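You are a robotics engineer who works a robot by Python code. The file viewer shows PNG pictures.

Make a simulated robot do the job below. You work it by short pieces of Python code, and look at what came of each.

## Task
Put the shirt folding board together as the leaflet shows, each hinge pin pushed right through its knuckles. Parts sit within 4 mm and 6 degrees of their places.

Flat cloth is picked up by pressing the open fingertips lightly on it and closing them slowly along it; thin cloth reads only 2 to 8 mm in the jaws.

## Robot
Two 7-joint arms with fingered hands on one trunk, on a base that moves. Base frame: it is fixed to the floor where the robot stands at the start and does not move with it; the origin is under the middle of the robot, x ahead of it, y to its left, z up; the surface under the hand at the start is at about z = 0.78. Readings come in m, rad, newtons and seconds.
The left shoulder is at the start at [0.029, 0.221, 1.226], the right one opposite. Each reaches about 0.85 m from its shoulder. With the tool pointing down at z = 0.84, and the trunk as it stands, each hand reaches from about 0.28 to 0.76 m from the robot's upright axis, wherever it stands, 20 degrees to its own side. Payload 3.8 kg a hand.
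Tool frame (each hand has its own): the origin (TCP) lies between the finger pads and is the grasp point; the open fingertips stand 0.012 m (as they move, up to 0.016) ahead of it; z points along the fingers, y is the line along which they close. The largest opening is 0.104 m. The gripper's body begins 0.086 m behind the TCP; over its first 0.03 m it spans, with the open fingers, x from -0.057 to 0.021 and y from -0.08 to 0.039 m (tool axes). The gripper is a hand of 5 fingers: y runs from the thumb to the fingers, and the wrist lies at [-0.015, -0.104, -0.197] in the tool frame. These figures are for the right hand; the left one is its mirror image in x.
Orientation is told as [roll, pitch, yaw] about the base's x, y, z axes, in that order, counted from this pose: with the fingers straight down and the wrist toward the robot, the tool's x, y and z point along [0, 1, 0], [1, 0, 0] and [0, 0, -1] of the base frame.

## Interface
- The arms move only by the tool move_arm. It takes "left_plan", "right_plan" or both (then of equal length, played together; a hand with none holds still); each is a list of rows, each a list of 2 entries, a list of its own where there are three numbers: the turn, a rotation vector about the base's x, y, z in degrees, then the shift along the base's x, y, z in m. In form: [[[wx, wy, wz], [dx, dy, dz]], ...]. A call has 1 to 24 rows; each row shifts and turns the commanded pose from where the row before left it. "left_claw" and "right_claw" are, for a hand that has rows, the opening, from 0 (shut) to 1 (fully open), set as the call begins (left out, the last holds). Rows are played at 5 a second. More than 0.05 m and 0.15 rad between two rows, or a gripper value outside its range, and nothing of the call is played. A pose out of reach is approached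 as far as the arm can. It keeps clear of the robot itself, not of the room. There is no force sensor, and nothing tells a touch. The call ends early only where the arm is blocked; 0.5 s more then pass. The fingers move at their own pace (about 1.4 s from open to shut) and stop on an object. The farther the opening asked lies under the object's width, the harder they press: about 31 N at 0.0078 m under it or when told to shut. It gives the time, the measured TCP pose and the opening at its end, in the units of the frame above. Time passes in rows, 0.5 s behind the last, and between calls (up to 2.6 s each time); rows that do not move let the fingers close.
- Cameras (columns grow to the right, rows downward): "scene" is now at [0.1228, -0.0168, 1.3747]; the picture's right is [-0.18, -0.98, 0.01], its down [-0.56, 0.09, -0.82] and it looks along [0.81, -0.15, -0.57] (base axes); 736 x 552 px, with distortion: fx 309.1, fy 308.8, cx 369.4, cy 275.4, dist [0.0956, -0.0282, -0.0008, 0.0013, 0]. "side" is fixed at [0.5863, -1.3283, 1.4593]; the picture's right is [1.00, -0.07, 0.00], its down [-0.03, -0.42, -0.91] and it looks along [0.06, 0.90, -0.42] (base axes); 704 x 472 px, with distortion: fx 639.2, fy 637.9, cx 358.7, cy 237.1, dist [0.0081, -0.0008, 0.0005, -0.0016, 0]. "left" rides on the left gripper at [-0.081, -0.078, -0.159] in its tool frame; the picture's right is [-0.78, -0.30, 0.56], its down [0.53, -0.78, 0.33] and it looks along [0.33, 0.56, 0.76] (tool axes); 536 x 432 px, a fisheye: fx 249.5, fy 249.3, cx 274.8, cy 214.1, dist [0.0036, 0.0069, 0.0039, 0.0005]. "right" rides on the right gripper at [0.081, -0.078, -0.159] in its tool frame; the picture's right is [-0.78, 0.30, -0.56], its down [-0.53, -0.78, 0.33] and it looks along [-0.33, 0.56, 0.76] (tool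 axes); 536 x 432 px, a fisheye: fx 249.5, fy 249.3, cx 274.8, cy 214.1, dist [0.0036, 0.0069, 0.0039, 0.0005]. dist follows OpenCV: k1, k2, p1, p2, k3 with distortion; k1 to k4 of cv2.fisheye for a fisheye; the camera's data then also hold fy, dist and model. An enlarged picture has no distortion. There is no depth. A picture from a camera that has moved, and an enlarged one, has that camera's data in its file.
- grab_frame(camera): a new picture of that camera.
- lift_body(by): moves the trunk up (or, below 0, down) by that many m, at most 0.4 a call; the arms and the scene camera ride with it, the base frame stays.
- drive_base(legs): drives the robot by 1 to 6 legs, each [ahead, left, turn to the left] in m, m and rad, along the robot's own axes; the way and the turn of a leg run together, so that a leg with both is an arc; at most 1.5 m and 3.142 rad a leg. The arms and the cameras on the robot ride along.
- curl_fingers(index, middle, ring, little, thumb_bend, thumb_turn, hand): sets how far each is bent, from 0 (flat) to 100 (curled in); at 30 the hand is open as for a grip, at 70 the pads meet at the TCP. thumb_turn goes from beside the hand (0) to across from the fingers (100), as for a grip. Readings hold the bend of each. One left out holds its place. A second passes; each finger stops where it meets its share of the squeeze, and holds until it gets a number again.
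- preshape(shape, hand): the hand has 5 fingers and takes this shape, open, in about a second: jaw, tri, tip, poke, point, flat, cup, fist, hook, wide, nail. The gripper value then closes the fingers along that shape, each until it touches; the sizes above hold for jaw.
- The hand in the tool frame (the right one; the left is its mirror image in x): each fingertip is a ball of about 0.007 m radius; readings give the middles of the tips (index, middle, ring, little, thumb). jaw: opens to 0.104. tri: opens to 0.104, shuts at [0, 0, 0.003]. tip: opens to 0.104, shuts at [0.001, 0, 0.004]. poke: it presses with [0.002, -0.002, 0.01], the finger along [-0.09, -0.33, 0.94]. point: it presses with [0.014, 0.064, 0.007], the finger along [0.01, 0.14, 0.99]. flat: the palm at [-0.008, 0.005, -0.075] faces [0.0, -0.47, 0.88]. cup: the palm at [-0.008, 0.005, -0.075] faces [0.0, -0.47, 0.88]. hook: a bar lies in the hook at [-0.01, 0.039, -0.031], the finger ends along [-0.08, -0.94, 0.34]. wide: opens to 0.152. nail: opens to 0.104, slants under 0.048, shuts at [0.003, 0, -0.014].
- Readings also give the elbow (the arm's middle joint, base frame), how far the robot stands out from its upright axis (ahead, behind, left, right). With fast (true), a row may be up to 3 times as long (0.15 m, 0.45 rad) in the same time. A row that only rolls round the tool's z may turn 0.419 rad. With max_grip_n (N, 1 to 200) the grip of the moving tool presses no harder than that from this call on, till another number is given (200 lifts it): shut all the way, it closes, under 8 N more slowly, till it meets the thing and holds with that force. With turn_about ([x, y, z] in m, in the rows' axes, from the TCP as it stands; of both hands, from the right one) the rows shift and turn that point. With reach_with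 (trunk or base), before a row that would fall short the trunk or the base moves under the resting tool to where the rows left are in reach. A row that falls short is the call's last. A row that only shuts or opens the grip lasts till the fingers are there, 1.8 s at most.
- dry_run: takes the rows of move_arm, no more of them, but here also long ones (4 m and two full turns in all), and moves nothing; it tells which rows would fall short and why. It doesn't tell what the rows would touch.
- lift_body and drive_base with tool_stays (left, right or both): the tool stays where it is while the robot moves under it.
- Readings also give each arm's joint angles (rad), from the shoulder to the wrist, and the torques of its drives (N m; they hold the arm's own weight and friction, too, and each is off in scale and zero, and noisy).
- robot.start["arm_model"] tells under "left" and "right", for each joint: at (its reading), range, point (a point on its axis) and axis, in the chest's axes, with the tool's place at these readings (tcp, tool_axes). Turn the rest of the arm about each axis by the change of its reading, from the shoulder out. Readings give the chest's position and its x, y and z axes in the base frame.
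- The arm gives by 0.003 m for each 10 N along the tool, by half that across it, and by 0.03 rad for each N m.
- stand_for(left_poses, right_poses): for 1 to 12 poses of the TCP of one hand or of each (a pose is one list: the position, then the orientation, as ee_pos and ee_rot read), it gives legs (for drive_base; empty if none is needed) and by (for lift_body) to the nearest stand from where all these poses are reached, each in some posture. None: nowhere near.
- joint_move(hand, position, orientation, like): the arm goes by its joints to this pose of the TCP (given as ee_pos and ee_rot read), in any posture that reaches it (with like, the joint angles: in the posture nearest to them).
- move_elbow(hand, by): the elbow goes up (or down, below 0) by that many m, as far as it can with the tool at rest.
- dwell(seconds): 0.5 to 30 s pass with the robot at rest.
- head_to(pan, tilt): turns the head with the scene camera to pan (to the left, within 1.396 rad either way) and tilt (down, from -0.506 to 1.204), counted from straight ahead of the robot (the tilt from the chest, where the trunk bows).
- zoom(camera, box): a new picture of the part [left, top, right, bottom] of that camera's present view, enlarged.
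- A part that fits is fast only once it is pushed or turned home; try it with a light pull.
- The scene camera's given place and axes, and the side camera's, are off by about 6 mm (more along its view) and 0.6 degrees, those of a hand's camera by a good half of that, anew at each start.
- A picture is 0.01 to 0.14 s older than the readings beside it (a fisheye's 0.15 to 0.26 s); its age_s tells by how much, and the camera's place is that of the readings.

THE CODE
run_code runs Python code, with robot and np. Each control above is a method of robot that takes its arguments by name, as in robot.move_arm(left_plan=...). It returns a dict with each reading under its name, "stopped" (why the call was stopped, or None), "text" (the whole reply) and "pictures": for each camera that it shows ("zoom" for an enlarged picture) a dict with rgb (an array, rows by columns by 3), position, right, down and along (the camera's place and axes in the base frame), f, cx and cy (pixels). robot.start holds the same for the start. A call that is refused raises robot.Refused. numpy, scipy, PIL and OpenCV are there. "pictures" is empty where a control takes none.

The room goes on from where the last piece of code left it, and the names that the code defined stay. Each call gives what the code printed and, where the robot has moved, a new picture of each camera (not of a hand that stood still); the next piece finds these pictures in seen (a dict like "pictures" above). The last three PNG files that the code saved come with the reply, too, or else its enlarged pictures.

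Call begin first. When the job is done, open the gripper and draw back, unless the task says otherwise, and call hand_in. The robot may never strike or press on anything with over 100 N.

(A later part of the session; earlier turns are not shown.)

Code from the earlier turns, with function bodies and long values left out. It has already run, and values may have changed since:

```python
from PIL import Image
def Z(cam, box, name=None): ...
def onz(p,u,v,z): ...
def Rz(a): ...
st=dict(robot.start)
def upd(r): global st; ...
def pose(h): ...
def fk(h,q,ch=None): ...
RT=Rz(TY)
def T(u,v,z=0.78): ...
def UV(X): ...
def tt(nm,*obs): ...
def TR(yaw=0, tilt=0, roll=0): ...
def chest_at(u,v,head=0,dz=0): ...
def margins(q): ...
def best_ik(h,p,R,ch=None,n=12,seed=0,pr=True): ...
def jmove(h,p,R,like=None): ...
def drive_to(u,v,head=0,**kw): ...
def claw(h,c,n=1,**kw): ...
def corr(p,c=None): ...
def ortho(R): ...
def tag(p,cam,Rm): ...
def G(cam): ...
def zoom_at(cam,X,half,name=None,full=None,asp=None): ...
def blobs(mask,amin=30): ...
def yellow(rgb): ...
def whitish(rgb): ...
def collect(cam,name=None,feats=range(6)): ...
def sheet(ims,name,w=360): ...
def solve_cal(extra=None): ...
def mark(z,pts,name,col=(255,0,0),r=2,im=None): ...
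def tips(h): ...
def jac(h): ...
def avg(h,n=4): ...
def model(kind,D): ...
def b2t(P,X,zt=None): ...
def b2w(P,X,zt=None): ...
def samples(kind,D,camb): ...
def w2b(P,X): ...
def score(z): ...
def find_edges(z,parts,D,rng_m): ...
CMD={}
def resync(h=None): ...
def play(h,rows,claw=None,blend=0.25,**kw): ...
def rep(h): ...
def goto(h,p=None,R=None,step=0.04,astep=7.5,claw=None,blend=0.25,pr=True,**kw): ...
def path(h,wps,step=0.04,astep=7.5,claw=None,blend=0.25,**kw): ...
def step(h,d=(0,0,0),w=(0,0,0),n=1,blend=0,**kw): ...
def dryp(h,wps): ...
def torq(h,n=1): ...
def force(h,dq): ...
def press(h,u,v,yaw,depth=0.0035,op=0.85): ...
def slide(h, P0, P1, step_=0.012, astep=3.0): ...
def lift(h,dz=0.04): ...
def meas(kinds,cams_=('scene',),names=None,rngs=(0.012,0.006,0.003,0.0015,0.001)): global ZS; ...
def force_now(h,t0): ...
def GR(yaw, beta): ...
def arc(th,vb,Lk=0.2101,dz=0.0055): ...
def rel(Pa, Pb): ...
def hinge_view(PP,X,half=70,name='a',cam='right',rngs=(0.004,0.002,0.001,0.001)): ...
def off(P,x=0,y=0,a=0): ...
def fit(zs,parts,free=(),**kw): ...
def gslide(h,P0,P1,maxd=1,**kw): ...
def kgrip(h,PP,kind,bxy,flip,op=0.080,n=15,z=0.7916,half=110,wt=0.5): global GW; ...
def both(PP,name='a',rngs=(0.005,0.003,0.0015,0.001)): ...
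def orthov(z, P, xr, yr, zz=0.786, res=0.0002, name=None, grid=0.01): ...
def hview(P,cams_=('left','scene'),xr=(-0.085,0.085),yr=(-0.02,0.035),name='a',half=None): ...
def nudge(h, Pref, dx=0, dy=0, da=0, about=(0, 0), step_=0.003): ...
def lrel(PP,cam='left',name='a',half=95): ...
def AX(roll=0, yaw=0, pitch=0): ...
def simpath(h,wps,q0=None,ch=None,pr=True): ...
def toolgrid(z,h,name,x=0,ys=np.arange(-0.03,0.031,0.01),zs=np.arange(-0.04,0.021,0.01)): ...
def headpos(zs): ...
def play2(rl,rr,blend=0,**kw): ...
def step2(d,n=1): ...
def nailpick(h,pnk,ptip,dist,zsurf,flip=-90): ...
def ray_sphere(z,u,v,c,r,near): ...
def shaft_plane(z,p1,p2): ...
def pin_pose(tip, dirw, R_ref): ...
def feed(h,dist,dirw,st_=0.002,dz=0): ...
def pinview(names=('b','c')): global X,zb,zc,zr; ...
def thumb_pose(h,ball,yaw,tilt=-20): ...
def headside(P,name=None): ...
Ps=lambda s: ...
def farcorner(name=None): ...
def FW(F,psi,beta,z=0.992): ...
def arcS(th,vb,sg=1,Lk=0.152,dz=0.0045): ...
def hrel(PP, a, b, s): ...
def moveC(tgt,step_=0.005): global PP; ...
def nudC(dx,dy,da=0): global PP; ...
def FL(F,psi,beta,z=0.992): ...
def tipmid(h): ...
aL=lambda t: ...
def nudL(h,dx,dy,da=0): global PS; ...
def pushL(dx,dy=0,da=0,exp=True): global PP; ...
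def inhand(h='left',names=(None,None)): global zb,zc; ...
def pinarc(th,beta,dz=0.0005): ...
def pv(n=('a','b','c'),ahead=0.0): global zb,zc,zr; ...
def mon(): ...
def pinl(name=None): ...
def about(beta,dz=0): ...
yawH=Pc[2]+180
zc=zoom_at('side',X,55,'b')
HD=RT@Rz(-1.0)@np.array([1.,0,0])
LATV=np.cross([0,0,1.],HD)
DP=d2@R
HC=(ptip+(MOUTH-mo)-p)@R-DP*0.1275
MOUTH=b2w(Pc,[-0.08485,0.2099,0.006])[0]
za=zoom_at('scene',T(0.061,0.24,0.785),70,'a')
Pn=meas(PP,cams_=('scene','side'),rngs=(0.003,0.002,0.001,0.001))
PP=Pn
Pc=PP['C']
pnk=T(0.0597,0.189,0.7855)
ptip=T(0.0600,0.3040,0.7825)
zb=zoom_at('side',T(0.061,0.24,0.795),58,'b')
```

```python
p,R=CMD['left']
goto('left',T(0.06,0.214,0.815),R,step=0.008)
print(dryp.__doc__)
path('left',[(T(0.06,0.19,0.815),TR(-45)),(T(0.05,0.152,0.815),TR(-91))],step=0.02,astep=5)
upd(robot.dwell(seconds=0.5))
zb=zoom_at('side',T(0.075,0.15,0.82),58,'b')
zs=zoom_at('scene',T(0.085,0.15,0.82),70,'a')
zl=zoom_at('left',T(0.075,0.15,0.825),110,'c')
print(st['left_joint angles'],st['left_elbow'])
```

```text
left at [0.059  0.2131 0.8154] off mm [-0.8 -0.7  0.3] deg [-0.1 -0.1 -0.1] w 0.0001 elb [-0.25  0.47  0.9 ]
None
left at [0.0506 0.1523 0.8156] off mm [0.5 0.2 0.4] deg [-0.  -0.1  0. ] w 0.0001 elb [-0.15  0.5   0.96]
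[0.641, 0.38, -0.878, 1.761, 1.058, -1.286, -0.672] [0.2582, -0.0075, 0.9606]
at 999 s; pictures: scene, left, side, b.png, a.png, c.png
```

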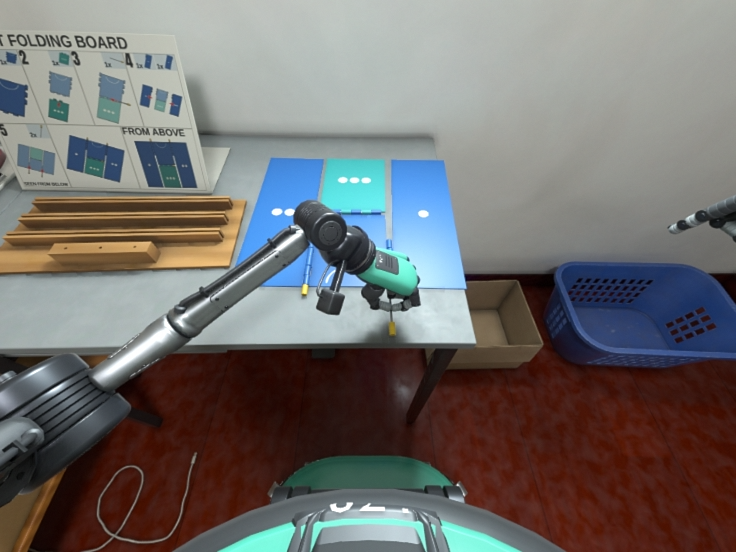

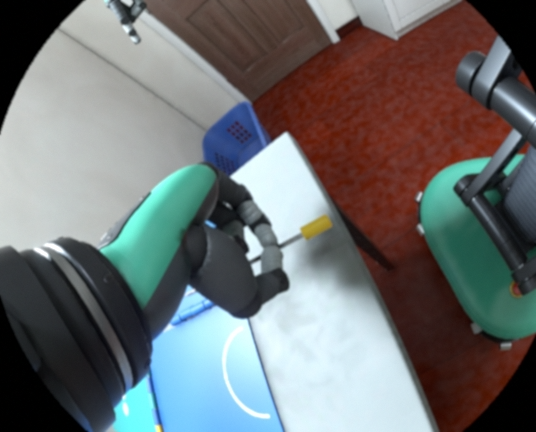

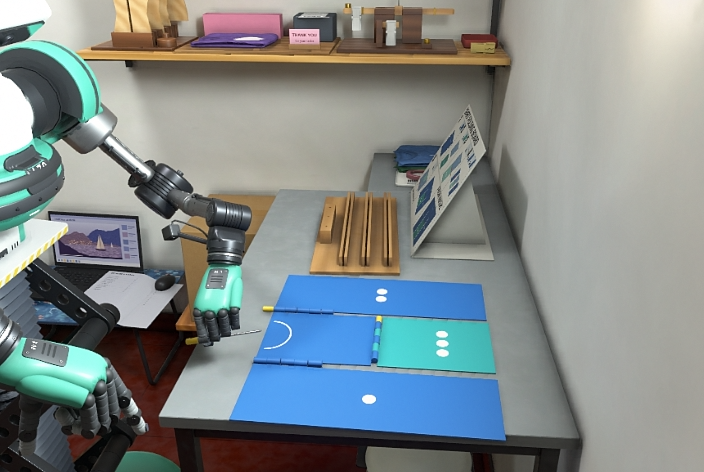

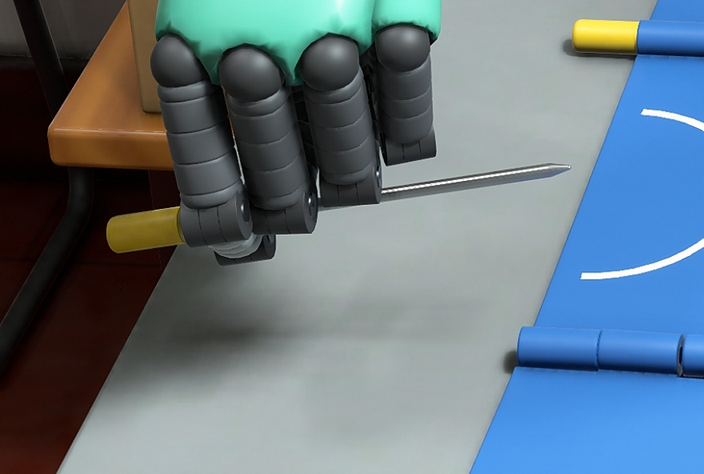

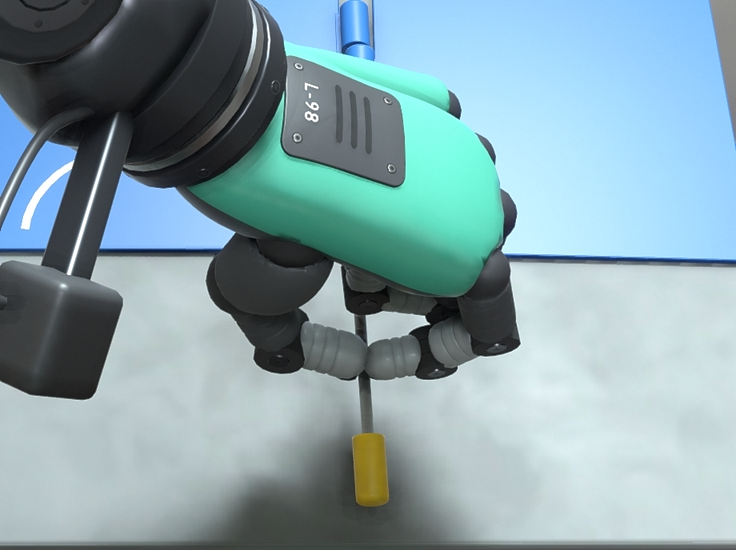

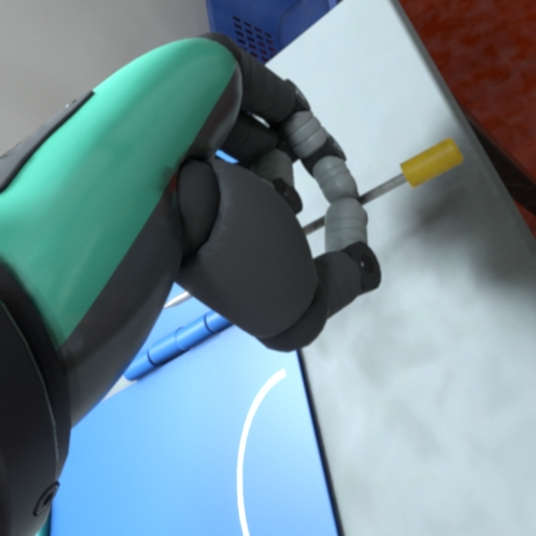

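```python
path('right',[(T(0.20,-0.12,0.95),TR(20)),(T(0.245,0.05,0.885),TR(20))])
upd(robot.dwell(seconds=0.8))
zb=zoom_at('side',T(0.075,0.15,0.82),58,'b')
zs=zoom_at('scene',T(0.085,0.15,0.82),70)
zr=zoom_at('right',T(0.085,0.15,0.82),85,'a')
zl=zoom_at('left',T(0.075,0.15,0.825),110)
```

```text
right at [0.2452 0.0521 0.8871] off mm [0.1 1.6 1.6] deg [0.1 0.2 0.1] w 0.0935 elb [-0.13 -0.13  0.98]
at 1003 s; pictures: scene, right, side, b.png, a.png
```

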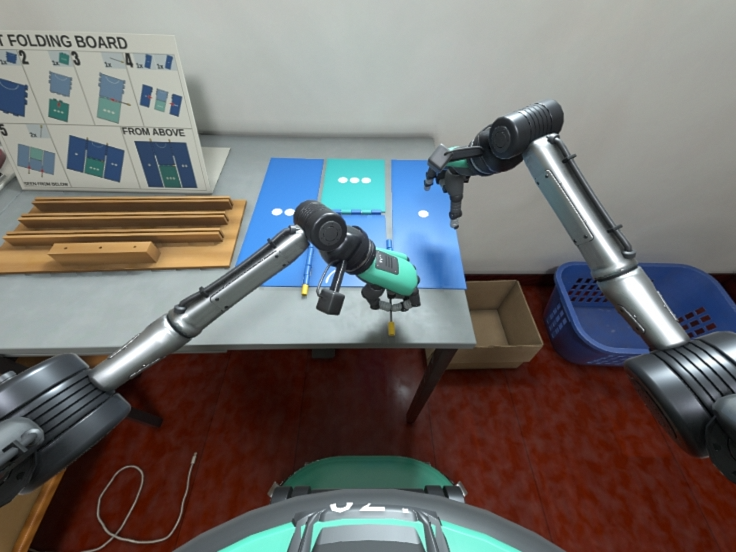

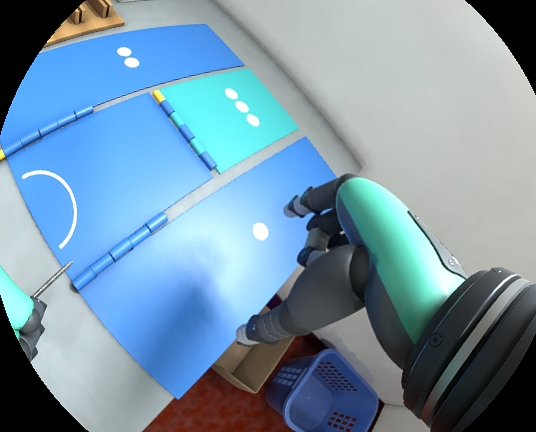

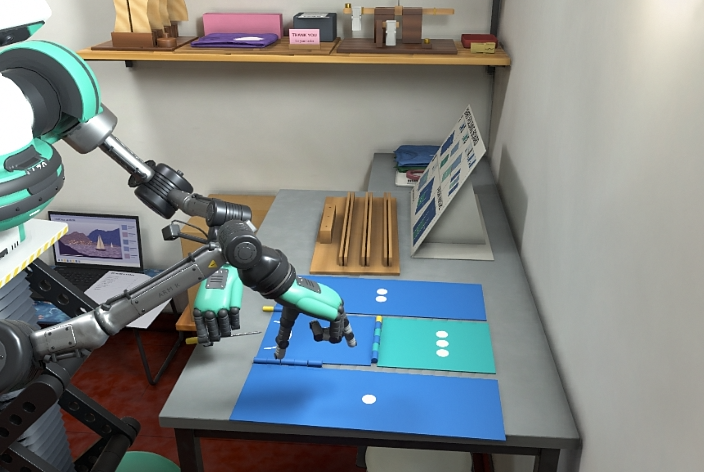

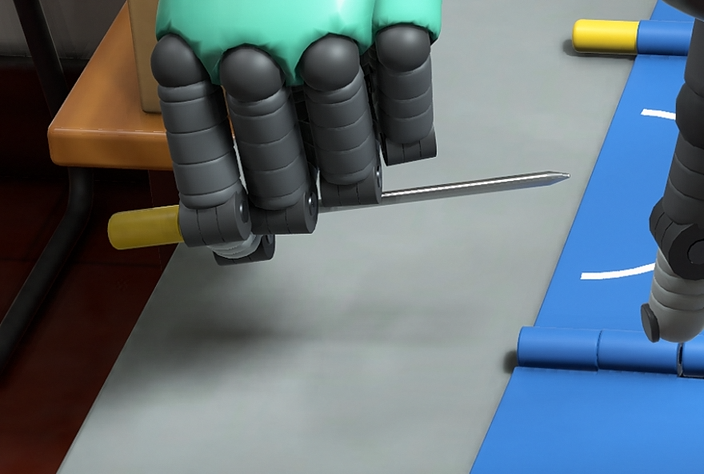

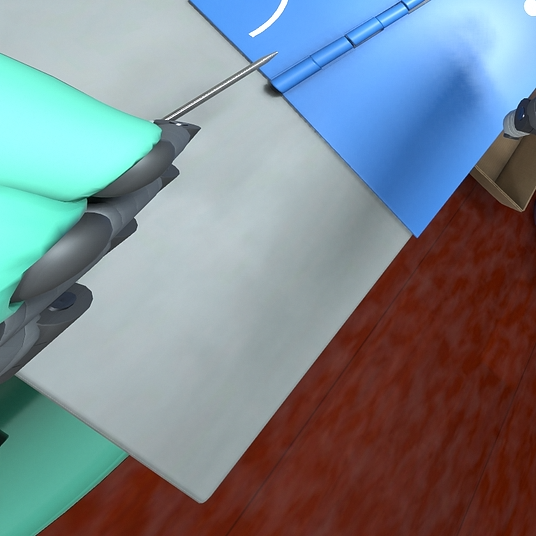

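```python
ims=[]
for i in range(4):
    upd(robot.dwell(seconds=3))
    z=zoom_at('side',T(0.075,0.15,0.82),58)
    ims.append(z['rgb'][140:280])
    print(st['t'],st['left_gripper_width'],st['left_bend'],st['left_fingertips'][0],st['left_fingertips'][1],st['left_fingertips'][4])
Image.fromarray(np.vstack(ims)).save('a.png')
zs=zoom_at('scene',T(0.05,0.15,0.825),30,'b')
p,R=pose('left')
zl=zoom_at('left',p+R@np.array([-0.004,0,-0.014]),42,'c')
```

```text
1006.0 0.0001 [76.0, 100.0, 100.0, 100.0, 50.0, 100.0] [-0.0042, 0.0047, -0.0146] [0.0077, -0.0025, -0.0579] [-0.0029, -0.0071, -0.0149]
1009.0 0.0001 [76.0, 100.0, 100.0, 100.0, 50.0, 100.0] [-0.0042, 0.0047, -0.0146] [0.0077, -0.0025, -0.0579] [-0.0029, -0.0071, -0.0149]
1012.0 0.0001 [76.0, 100.0, 100.0, 100.0, 50.0, 100.0] [-0.0042, 0.0047, -0.0146] [0.0077, -0.0025, -0.0579] [-0.0029, -0.0071, -0.0149]
1015.0 0.0001 [76.0, 100.0, 100.0, 100.0, 50.0, 100.0] [-0.0042, 0.0047, -0.0146] [0.0077, -0.0025, -0.0579] [-0.0029, -0.0071, -0.0149]
at 1015 s; pictures: scene, side, a.png, b.png, c.png
```

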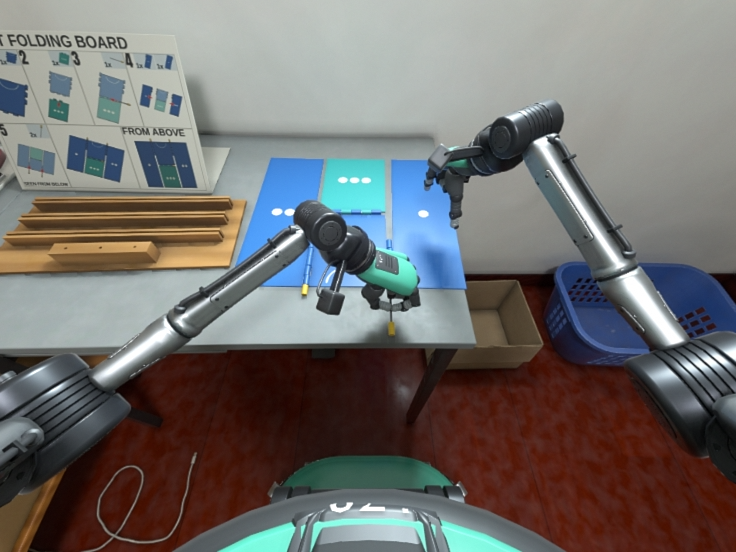

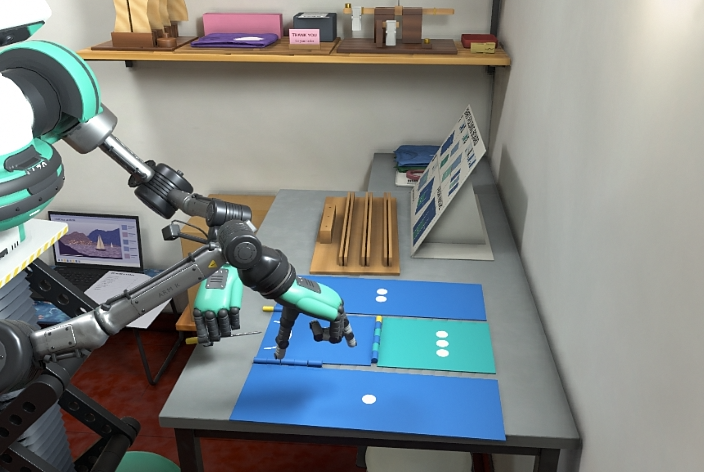

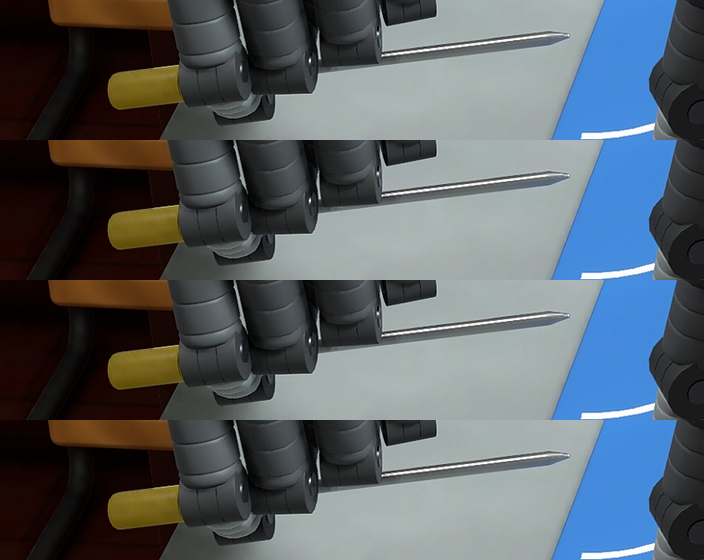

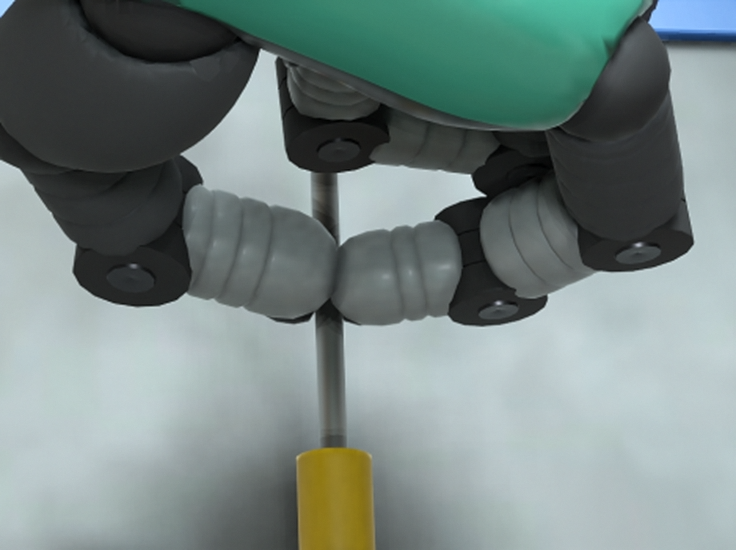

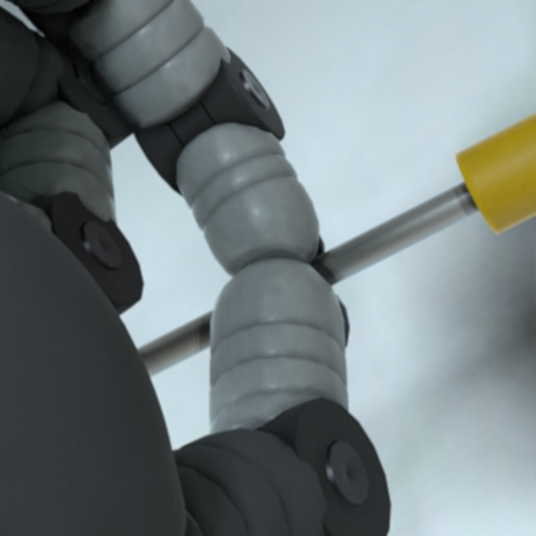

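```python
zb=zoom_at('side',T(0.075,0.15,0.82),58)
zs=zoom_at('scene',T(0.085,0.15,0.82),70,'a')
f=G('right'); zr=tag(Z('right',[20,245,90,315],'b'),'right',f['Rm'])
Image.fromarray(zb['rgb']).save('c.png')
```

```text
at 1015 s; pictures: a.png, b.png, c.png
```

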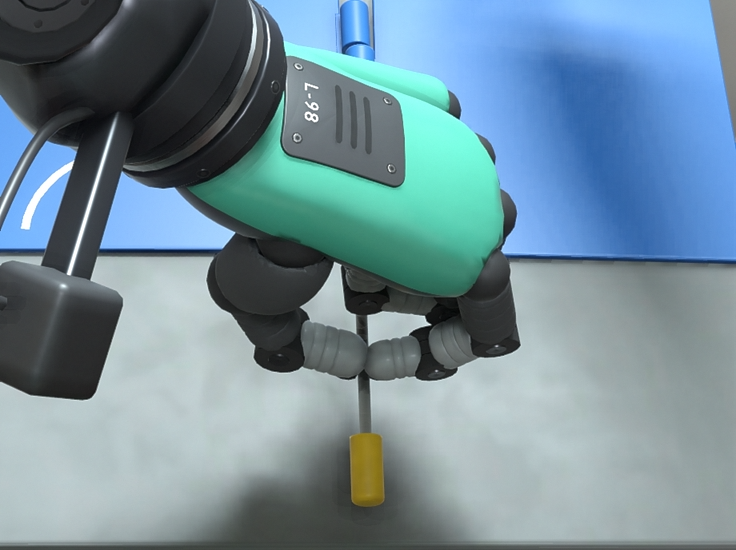

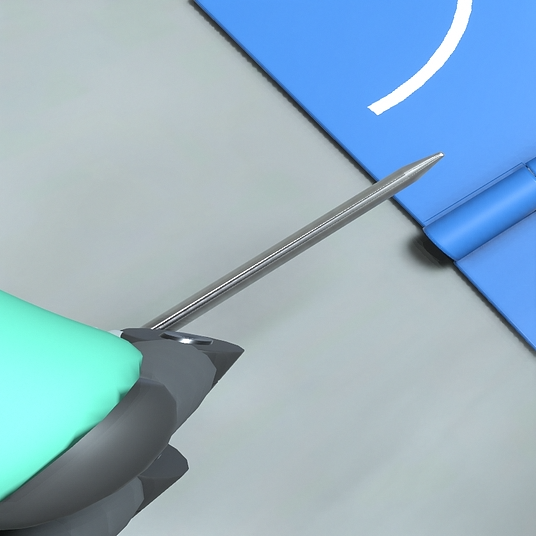

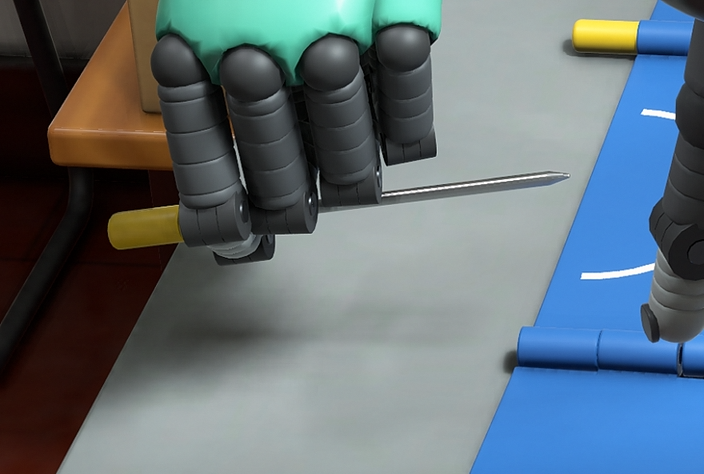

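```python
tipw=tt('tip',(zr,443,154),(zb,570,176))
pl=[shaft_plane(zr,(443,154),(160,326)),shaft_plane(zb,(570,176),(115,231)),shaft_plane(zs,(362,315),(368,500))]
for a,b in [(0,1),(1,2)]:
    d=np.cross(pl[a][1],pl[b][1]); d/=np.linalg.norm(d); d*=np.sign(d@HD); dt=d@RT
    print(a,b,'yaw',np.degrees(np.arctan2(dt[1],dt[0])).round(2),'pitch',np.degrees(np.arcsin(dt[2])).round(2))
hc=tt('head',(zs,367,468),(zb,146,227))
d=(tipw-hc); print(np.linalg.norm(d)); d/=np.linalg.norm(d); dt=d@RT; print('yaw',np.degrees(np.arctan2(dt[1],dt[0])).round(2),'pitch',np.degrees(np.arcsin(dt[2])).round(2))
p,R=CMD['left']; print('old',DP,HC); print(R.T@d,R.T@(tipw-p),R.T@(hc-p))
```

```text
tip [0.1376 0.1545 0.8405] [0.001, 0.001]
0 1 yaw -1.01 pitch 11.59
1 2 yaw -0.29 pitch 11.16
head [0.0134 0.1548 0.8165] [0.0005, 0.0005]
0.1264580680969963
yaw -0.12 pitch 10.9
old [ 0.9834 -0.0273 -0.1796] [-0.0386 -0.0011 -0.0019]
[ 0.982  -0.015  -0.1884] [ 0.0874 -0.0039 -0.0252] [-0.0367 -0.002  -0.0014]
at 1015 s; pictures: none, as the robot has not moved
```

```python
DP=np.array([0.981,-0.013,-0.193]); DP/=np.linalg.norm(DP)
HC=np.array([0.0874,-0.0039,-0.0252])-DP*0.1275
def dirH(pitch,dyaw=0):
    d=Rz(dyaw)@HD; return d*np.cos(np.radians(pitch))+np.array([0,0,np.sin(np.radians(pitch))])
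print(Rz(10))
p1,R1=pin_pose(MOUTH-HD*0.009+[0,0,0.025],dirH(-1),TR(-91))
p2,R2=pin_pose(MOUTH-HD*0.009+[0,0,0.005],dirH(-1),TR(-91))
print(UV(p1),UV(p2))
goto('left',p1,R1,step=0.006,astep=2); goto('left',p2,R2,step=0.004)
upd(robot.dwell(seconds=2))
pv()
```

```text
[[ 0.9848 -0.1736  0.    ]
 [ 0.1736  0.9848  0.    ]
 [ 0.      0.      1.    ]]
[0.0222 0.1481 0.8047] [0.0222 0.1481 0.7847]
left at [0.0248 0.1471 0.8046] off mm [ 1.9 -0.7 -0.1] deg [-0.2 -0.1  0.1] w 0.0001 elb [-0.14  0.49  0.95]
left at [0.0226 0.1489 0.7857] off mm [0.3 0.6 0.7] deg [-0.2 -0.1  0.1] w 0.0001 elb [-0.15  0.49  0.95]
at 1020 s; pictures: scene, left, side, a.png, b.png, c.png
```

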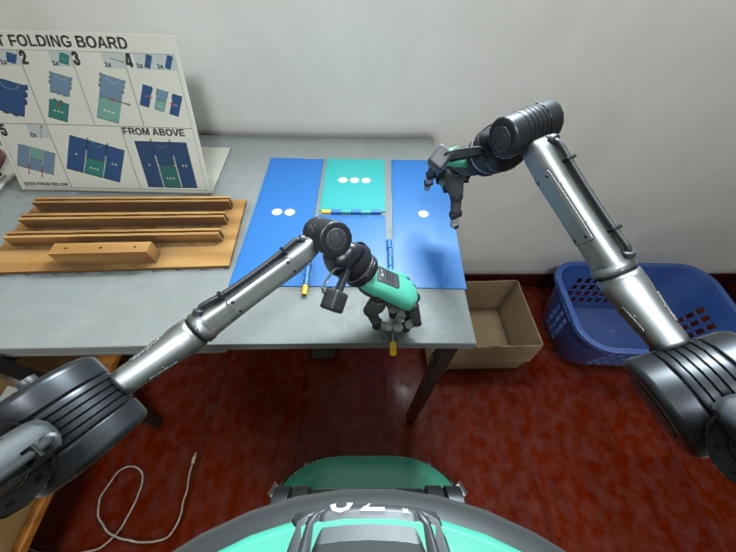

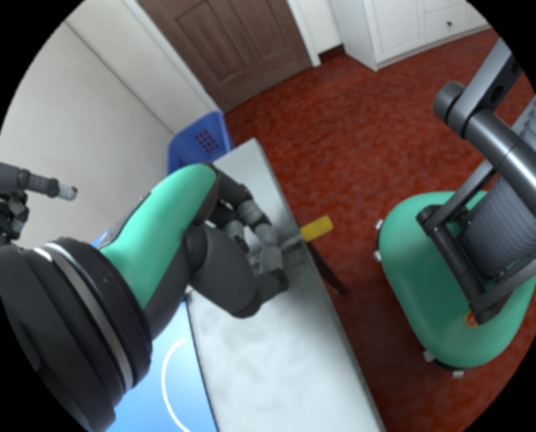

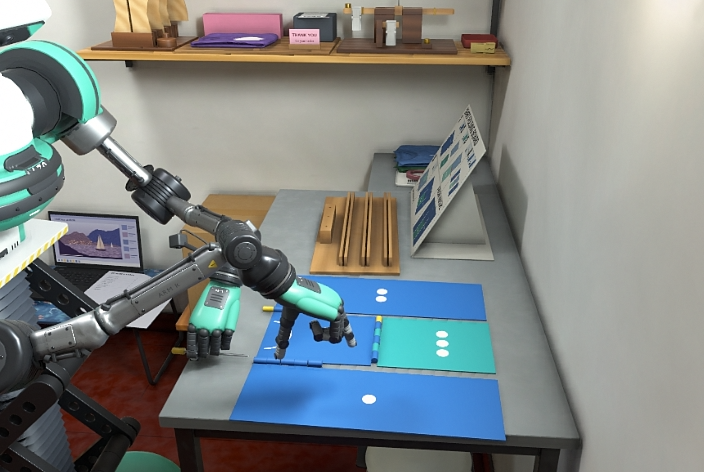

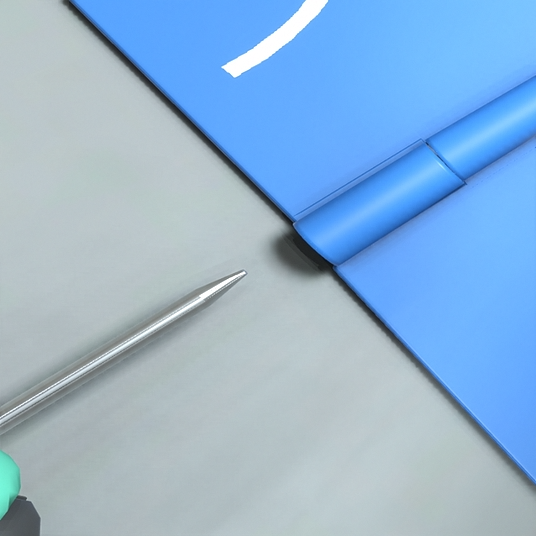

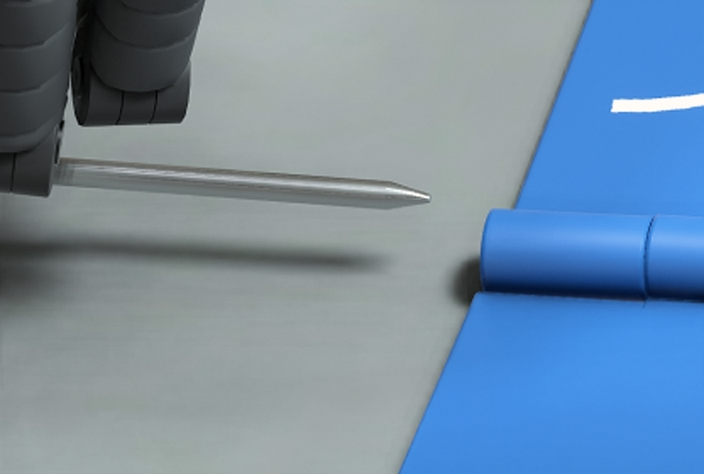

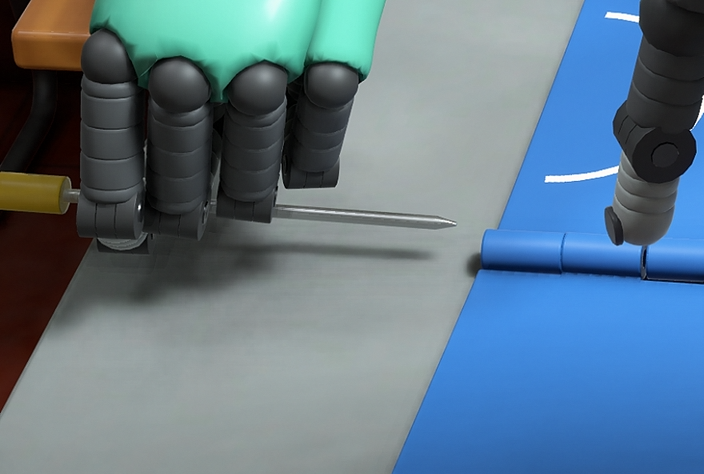

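```python
M=tt('mouth',(zr,314,245),(zc,487.5,250.5))
tp=tt('tip',(zr,246,272),(zc,431,197.5))
def relv(X): d=X-M; return np.round([d@HD*1000,d@LATV*1000,d[2]*1000],2)
print(relv(tp),UV(MOUTH))
def sdir(a,b):
    d=np.cross(a[1],b[1]); d/=np.linalg.norm(d); d*=np.sign(d@HD); dt=d@RT
    print('yaw',np.degrees(np.arctan2(dt[1],dt[0])).round(2),'pitch',np.degrees(np.arcsin(dt[2])).round(2)); return d
dpin=sdir(shaft_plane(zr,(246,272),(0,421)),shaft_plane(zb,(456,224),(0,190)))
dpin2=sdir(shaft_plane(zr,(246,272),(0,421)),shaft_plane(zc,(431,197.5),(60,171)))
dh=sdir(shaft_plane(zr,(314,245),(446,162)),shaft_plane(zc,(487.5,250.5),(704,257)))
```

```text
mouth [0.1215 0.1482 0.7853] [0.0007, 0.0007]
tip [0.1135 0.1496 0.7929] [0.0008, 0.0008]
[-8.04  1.23  7.64] [0.122  0.1491 0.786 ]
yaw -1.73 pitch -0.52
yaw -1.77 pitch -0.27
yaw -1.34 pitch 2.27
at 1020 s; pictures: none, as the robot has not moved
```

```python
goto('left',CMD['left'][0]-LATV*0.0012+[0,0,-0.006],step=0.002,blend=0); upd(robot.dwell(seconds=1.0))
pv(); mon()
```

```text
left at [0.022  0.1467 0.7782] off mm [-0.3 -0.4 -0.8] deg [-0.2 -0.1  0.1] w 0.0001 elb [-0.15  0.49  0.95]
{'C': [0.3332, 0.2319, -180.4204], 'F': [0.3339, 0.2317, -181.3007], 'R': [0.3324, 0.229, -181.2516], 'L': [0.3345, 0.2275, -181.8202]} {} n [[134, 156, 205, 244]] med 0.18
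   moved {'C': array([ 0.1, -0. ]), 'F': array([-0., -0.]), 'R': array([-0.2, -0.2]), 'L': array([0., 0.])}
at 1022 s; pictures: scene, left, side, a.png, b.png, c.png
```

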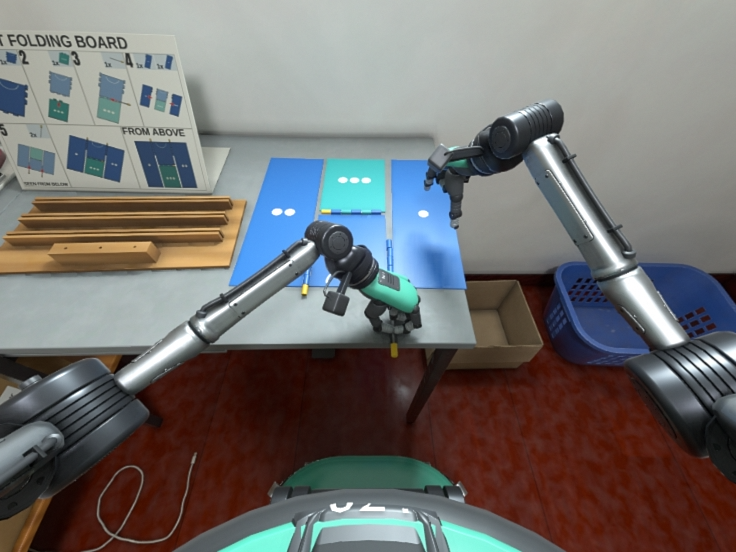

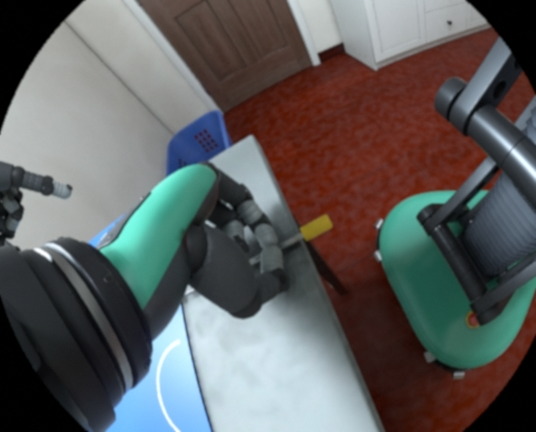

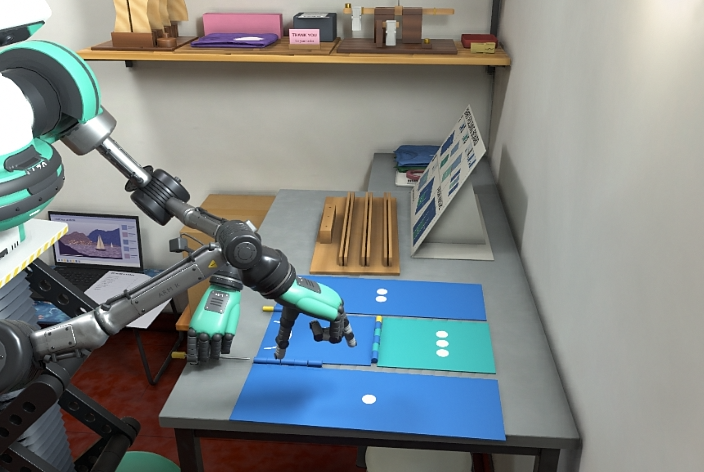

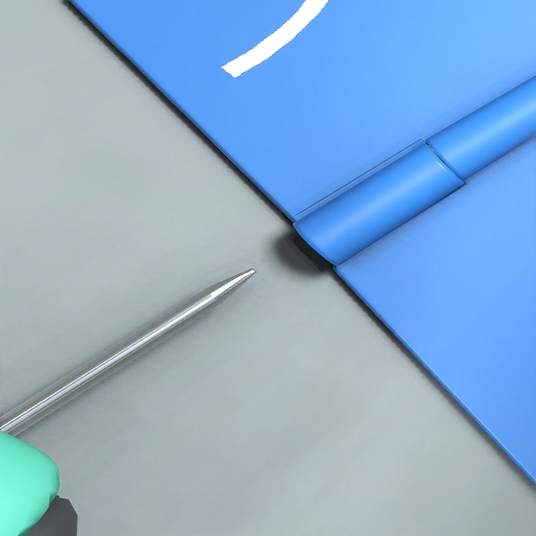

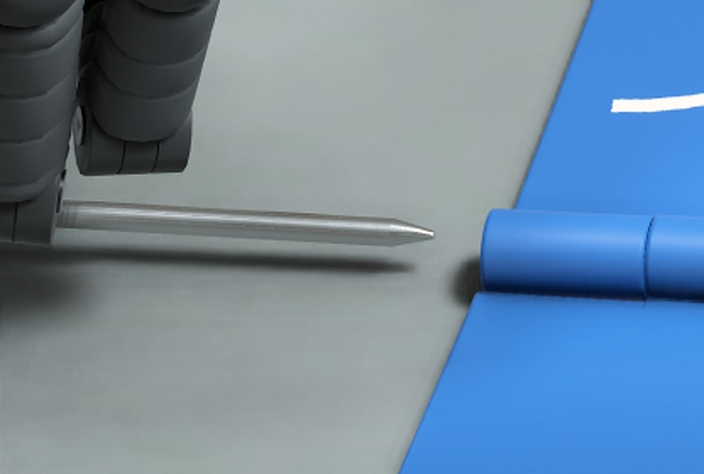

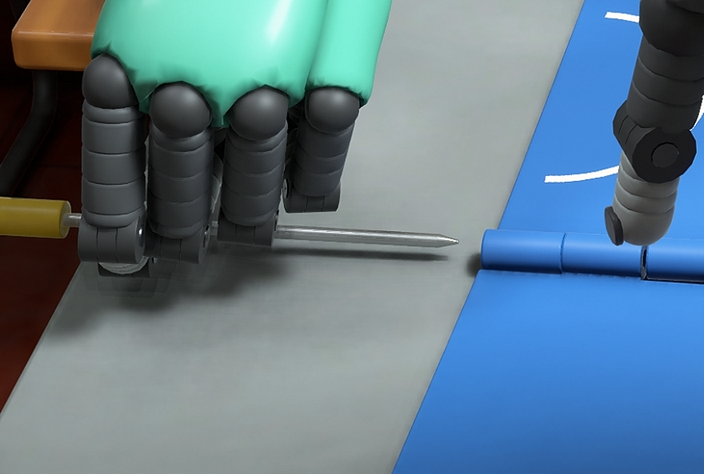

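```python
tp=tt('tip',(zr,255,270.5),(zc,435,234)); print(relv(tp))
dpin=sdir(shaft_plane(zr,(255,270.5),(0,428)),shaft_plane(zb,(459,242),(0,216)))
dpin2=sdir(shaft_plane(zr,(255,270.5),(0,428)),shaft_plane(zc,(435,234),(62,214)))
```

```text
tip [0.1135 0.15   0.7863] [0.0008, 0.0008]
[-8.01  1.72  1.04]
yaw -1.29 pitch 0.41
yaw -1.34 pitch 0.65
at 1022 s; pictures: none, as the robot has not moved
```

```python
def regrip(tp,d):
    global DP,HC
    p,R=CMD['left']; DP=R.T@d; HC=R.T@(tp-p)-DP*0.1275; print('DP',DP,'tip in tool',R.T@(tp-p))
d=(dpin+dpin2); d/=np.linalg.norm(d); regrip(tp,d)
p2,R2=pin_pose(M-HD*0.007+[0,0,0.0006],dirH(-1.5),CMD['left'][1])
print(UV(p2)-UV(CMD['left'][0]))
goto('left',p2,R2,step=0.0015,astep=0.7,blend=0); upd(robot.dwell(seconds=2.0))
pv()
```

```text
DP [ 0.9758 -0.0071 -0.2185] tip in tool [ 0.0875 -0.0057 -0.0263]
[ 0.0008 -0.0022  0.0028]
left at [0.0229 0.1452 0.7817] off mm [-0.1  0.4 -0.1] deg [-0.3 -0.1 -0.3] w 0.0001 elb [-0.14  0.48  0.95]
at 1025 s; pictures: scene, left, side, a.png, b.png, c.png
```

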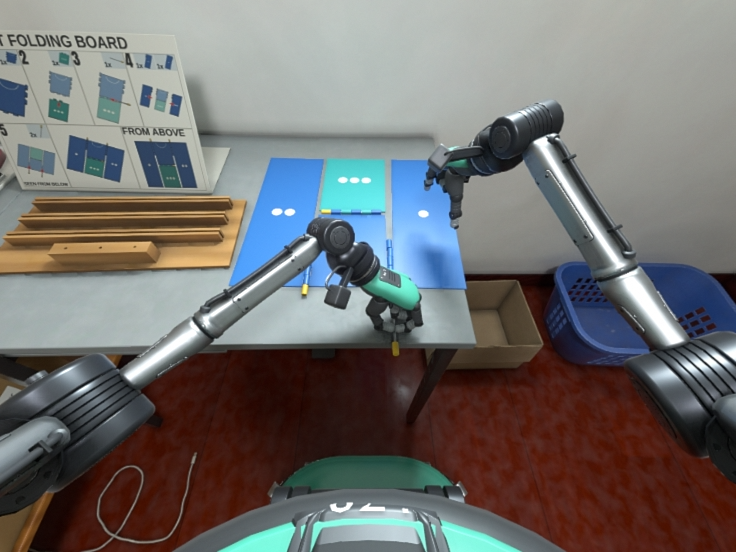

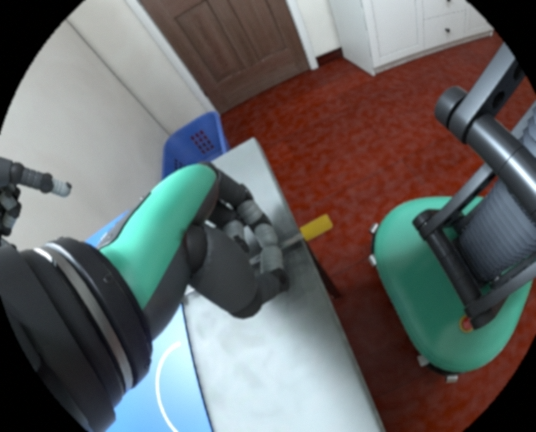

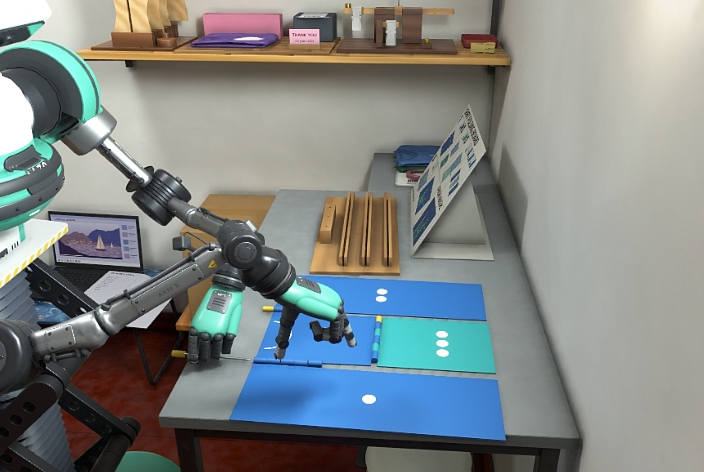

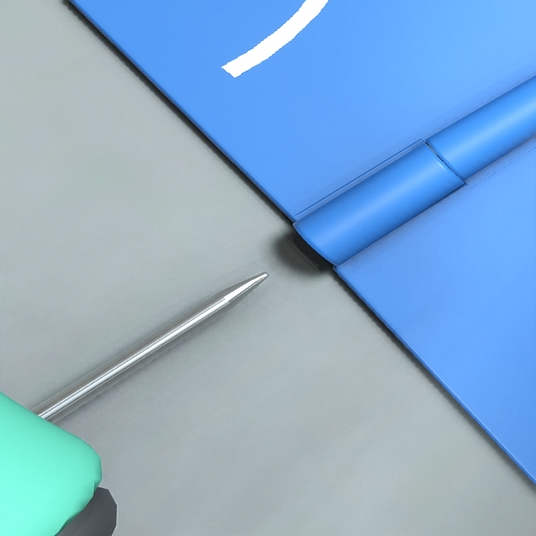

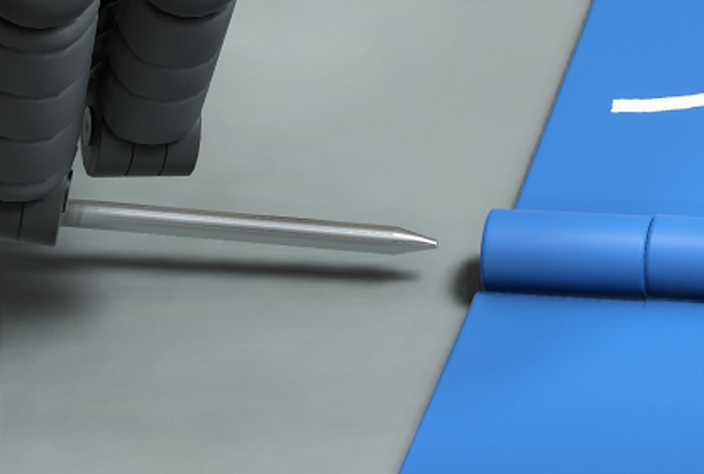

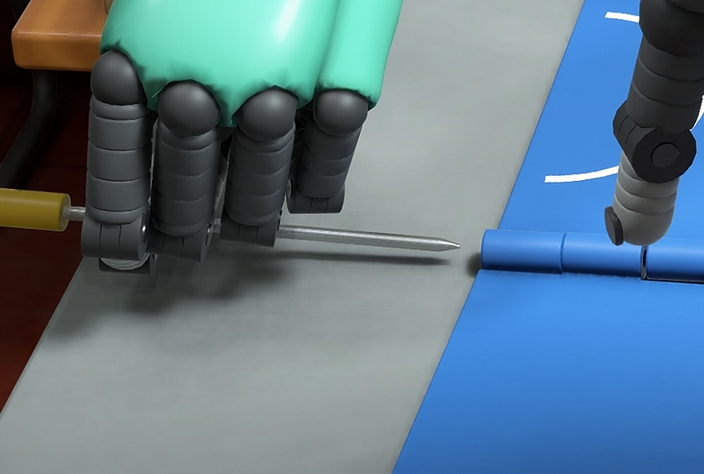

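```python
tp=tt('tip',(zr,267,274),(zc,438,244)); print(relv(tp))
dpin=sdir(shaft_plane(zr,(267,274),(42,412)),shaft_plane(zb,(460,246),(0,207)))
feed('left',0.004,HD,st_=0.001); upd(robot.dwell(seconds=0.5))
pv()
```

```text
tip [0.1143 0.1483 0.7859] [0.0008, 0.0008]
[-7.22  0.    0.63]
yaw -1.68 pitch -1.22
left at [0.0278 0.1459 0.7809] off mm [ 0.7  1.1 -0.9] deg [-0.3 -0.1 -0.3] w 0.0001 elb [-0.14  0.48  0.95]
at 1027 s; pictures: scene, left, side, a.png, b.png, c.png
```

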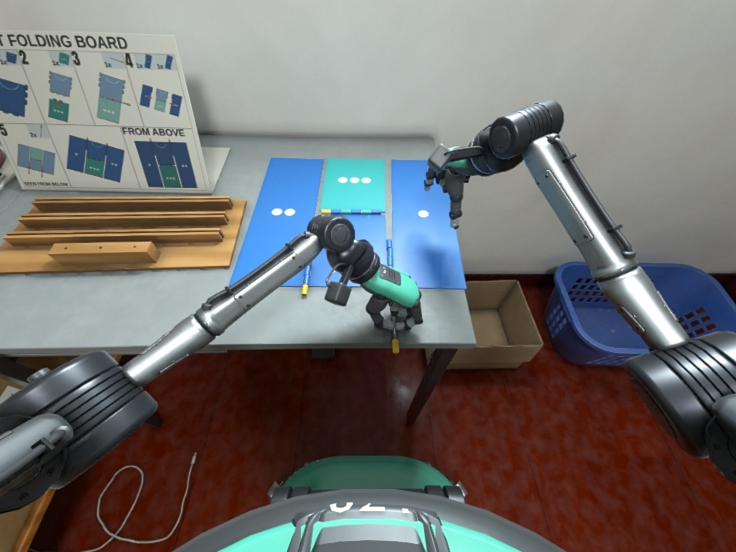

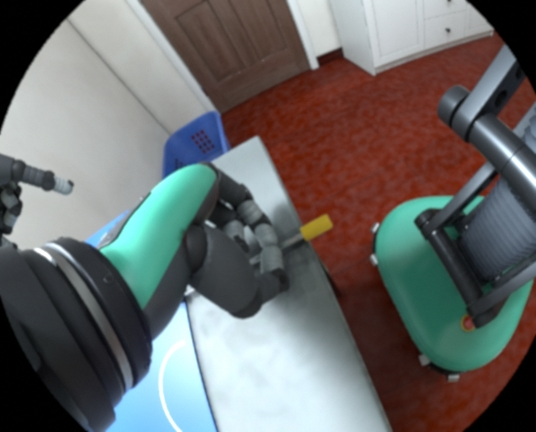

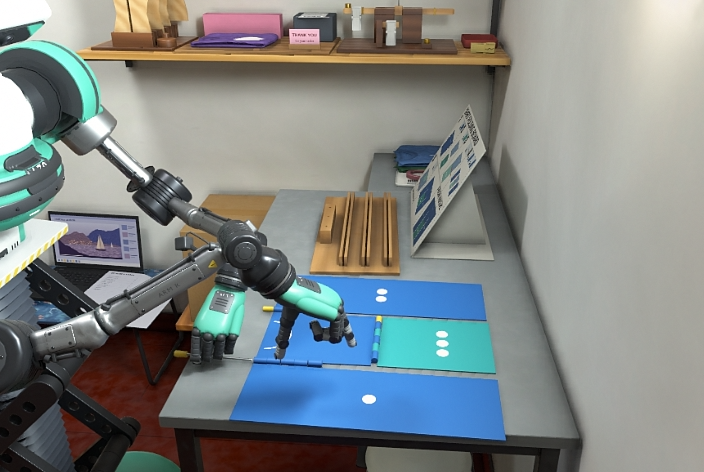

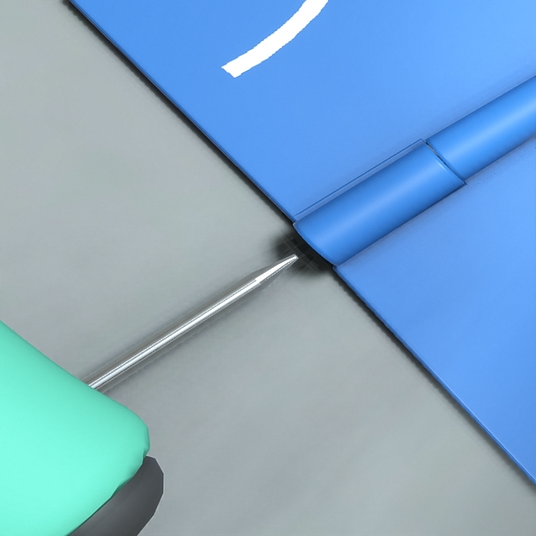

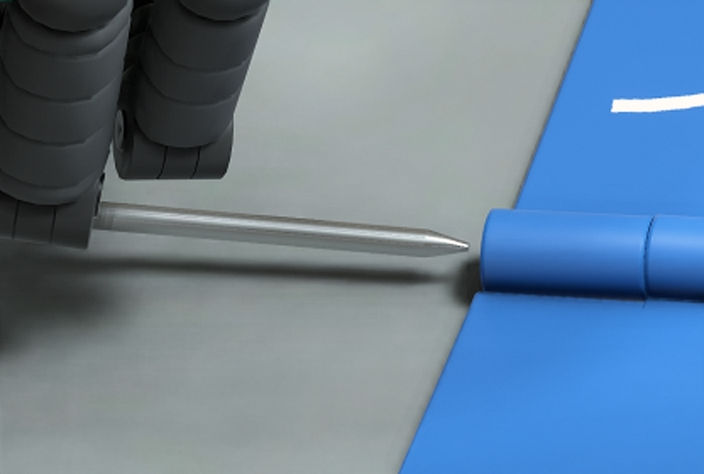

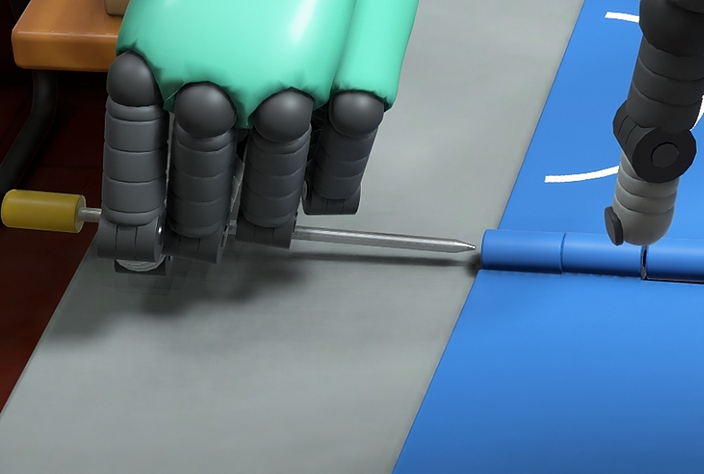

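```python
tp=tt('tip',(zr,297,257),(zc,469,246)); print(relv(tp))
feed('left',0.004,HD,st_=0.001); upd(robot.dwell(seconds=0.5))
pv(); mon()
```

```text
tip [0.1189 0.1479 0.7861] [0.0008, 0.0008]
[-2.66 -0.33  0.83]
left at [0.0317 0.145  0.7809] off mm [ 0.6  0.2 -0.9] deg [-0.3 -0.1 -0.3] w 0.0001 elb [-0.14  0.48  0.95]
{'C': [0.3332, 0.2319, -180.4161], 'F': [0.3339, 0.2317, -181.2974], 'R': [0.3324, 0.229, -181.2523], 'L': [0.3345, 0.2275, -181.8188]} {} n [[136, 156, 204, 244]] med 0.18
   moved {'C': array([ 0.1, -0. ]), 'F': array([-0.,  0.]), 'R': array([-0.2, -0.2]), 'L': array([0., 0.])}
at 1029 s; pictures: scene, left, side, a.png, b.png, c.png
```

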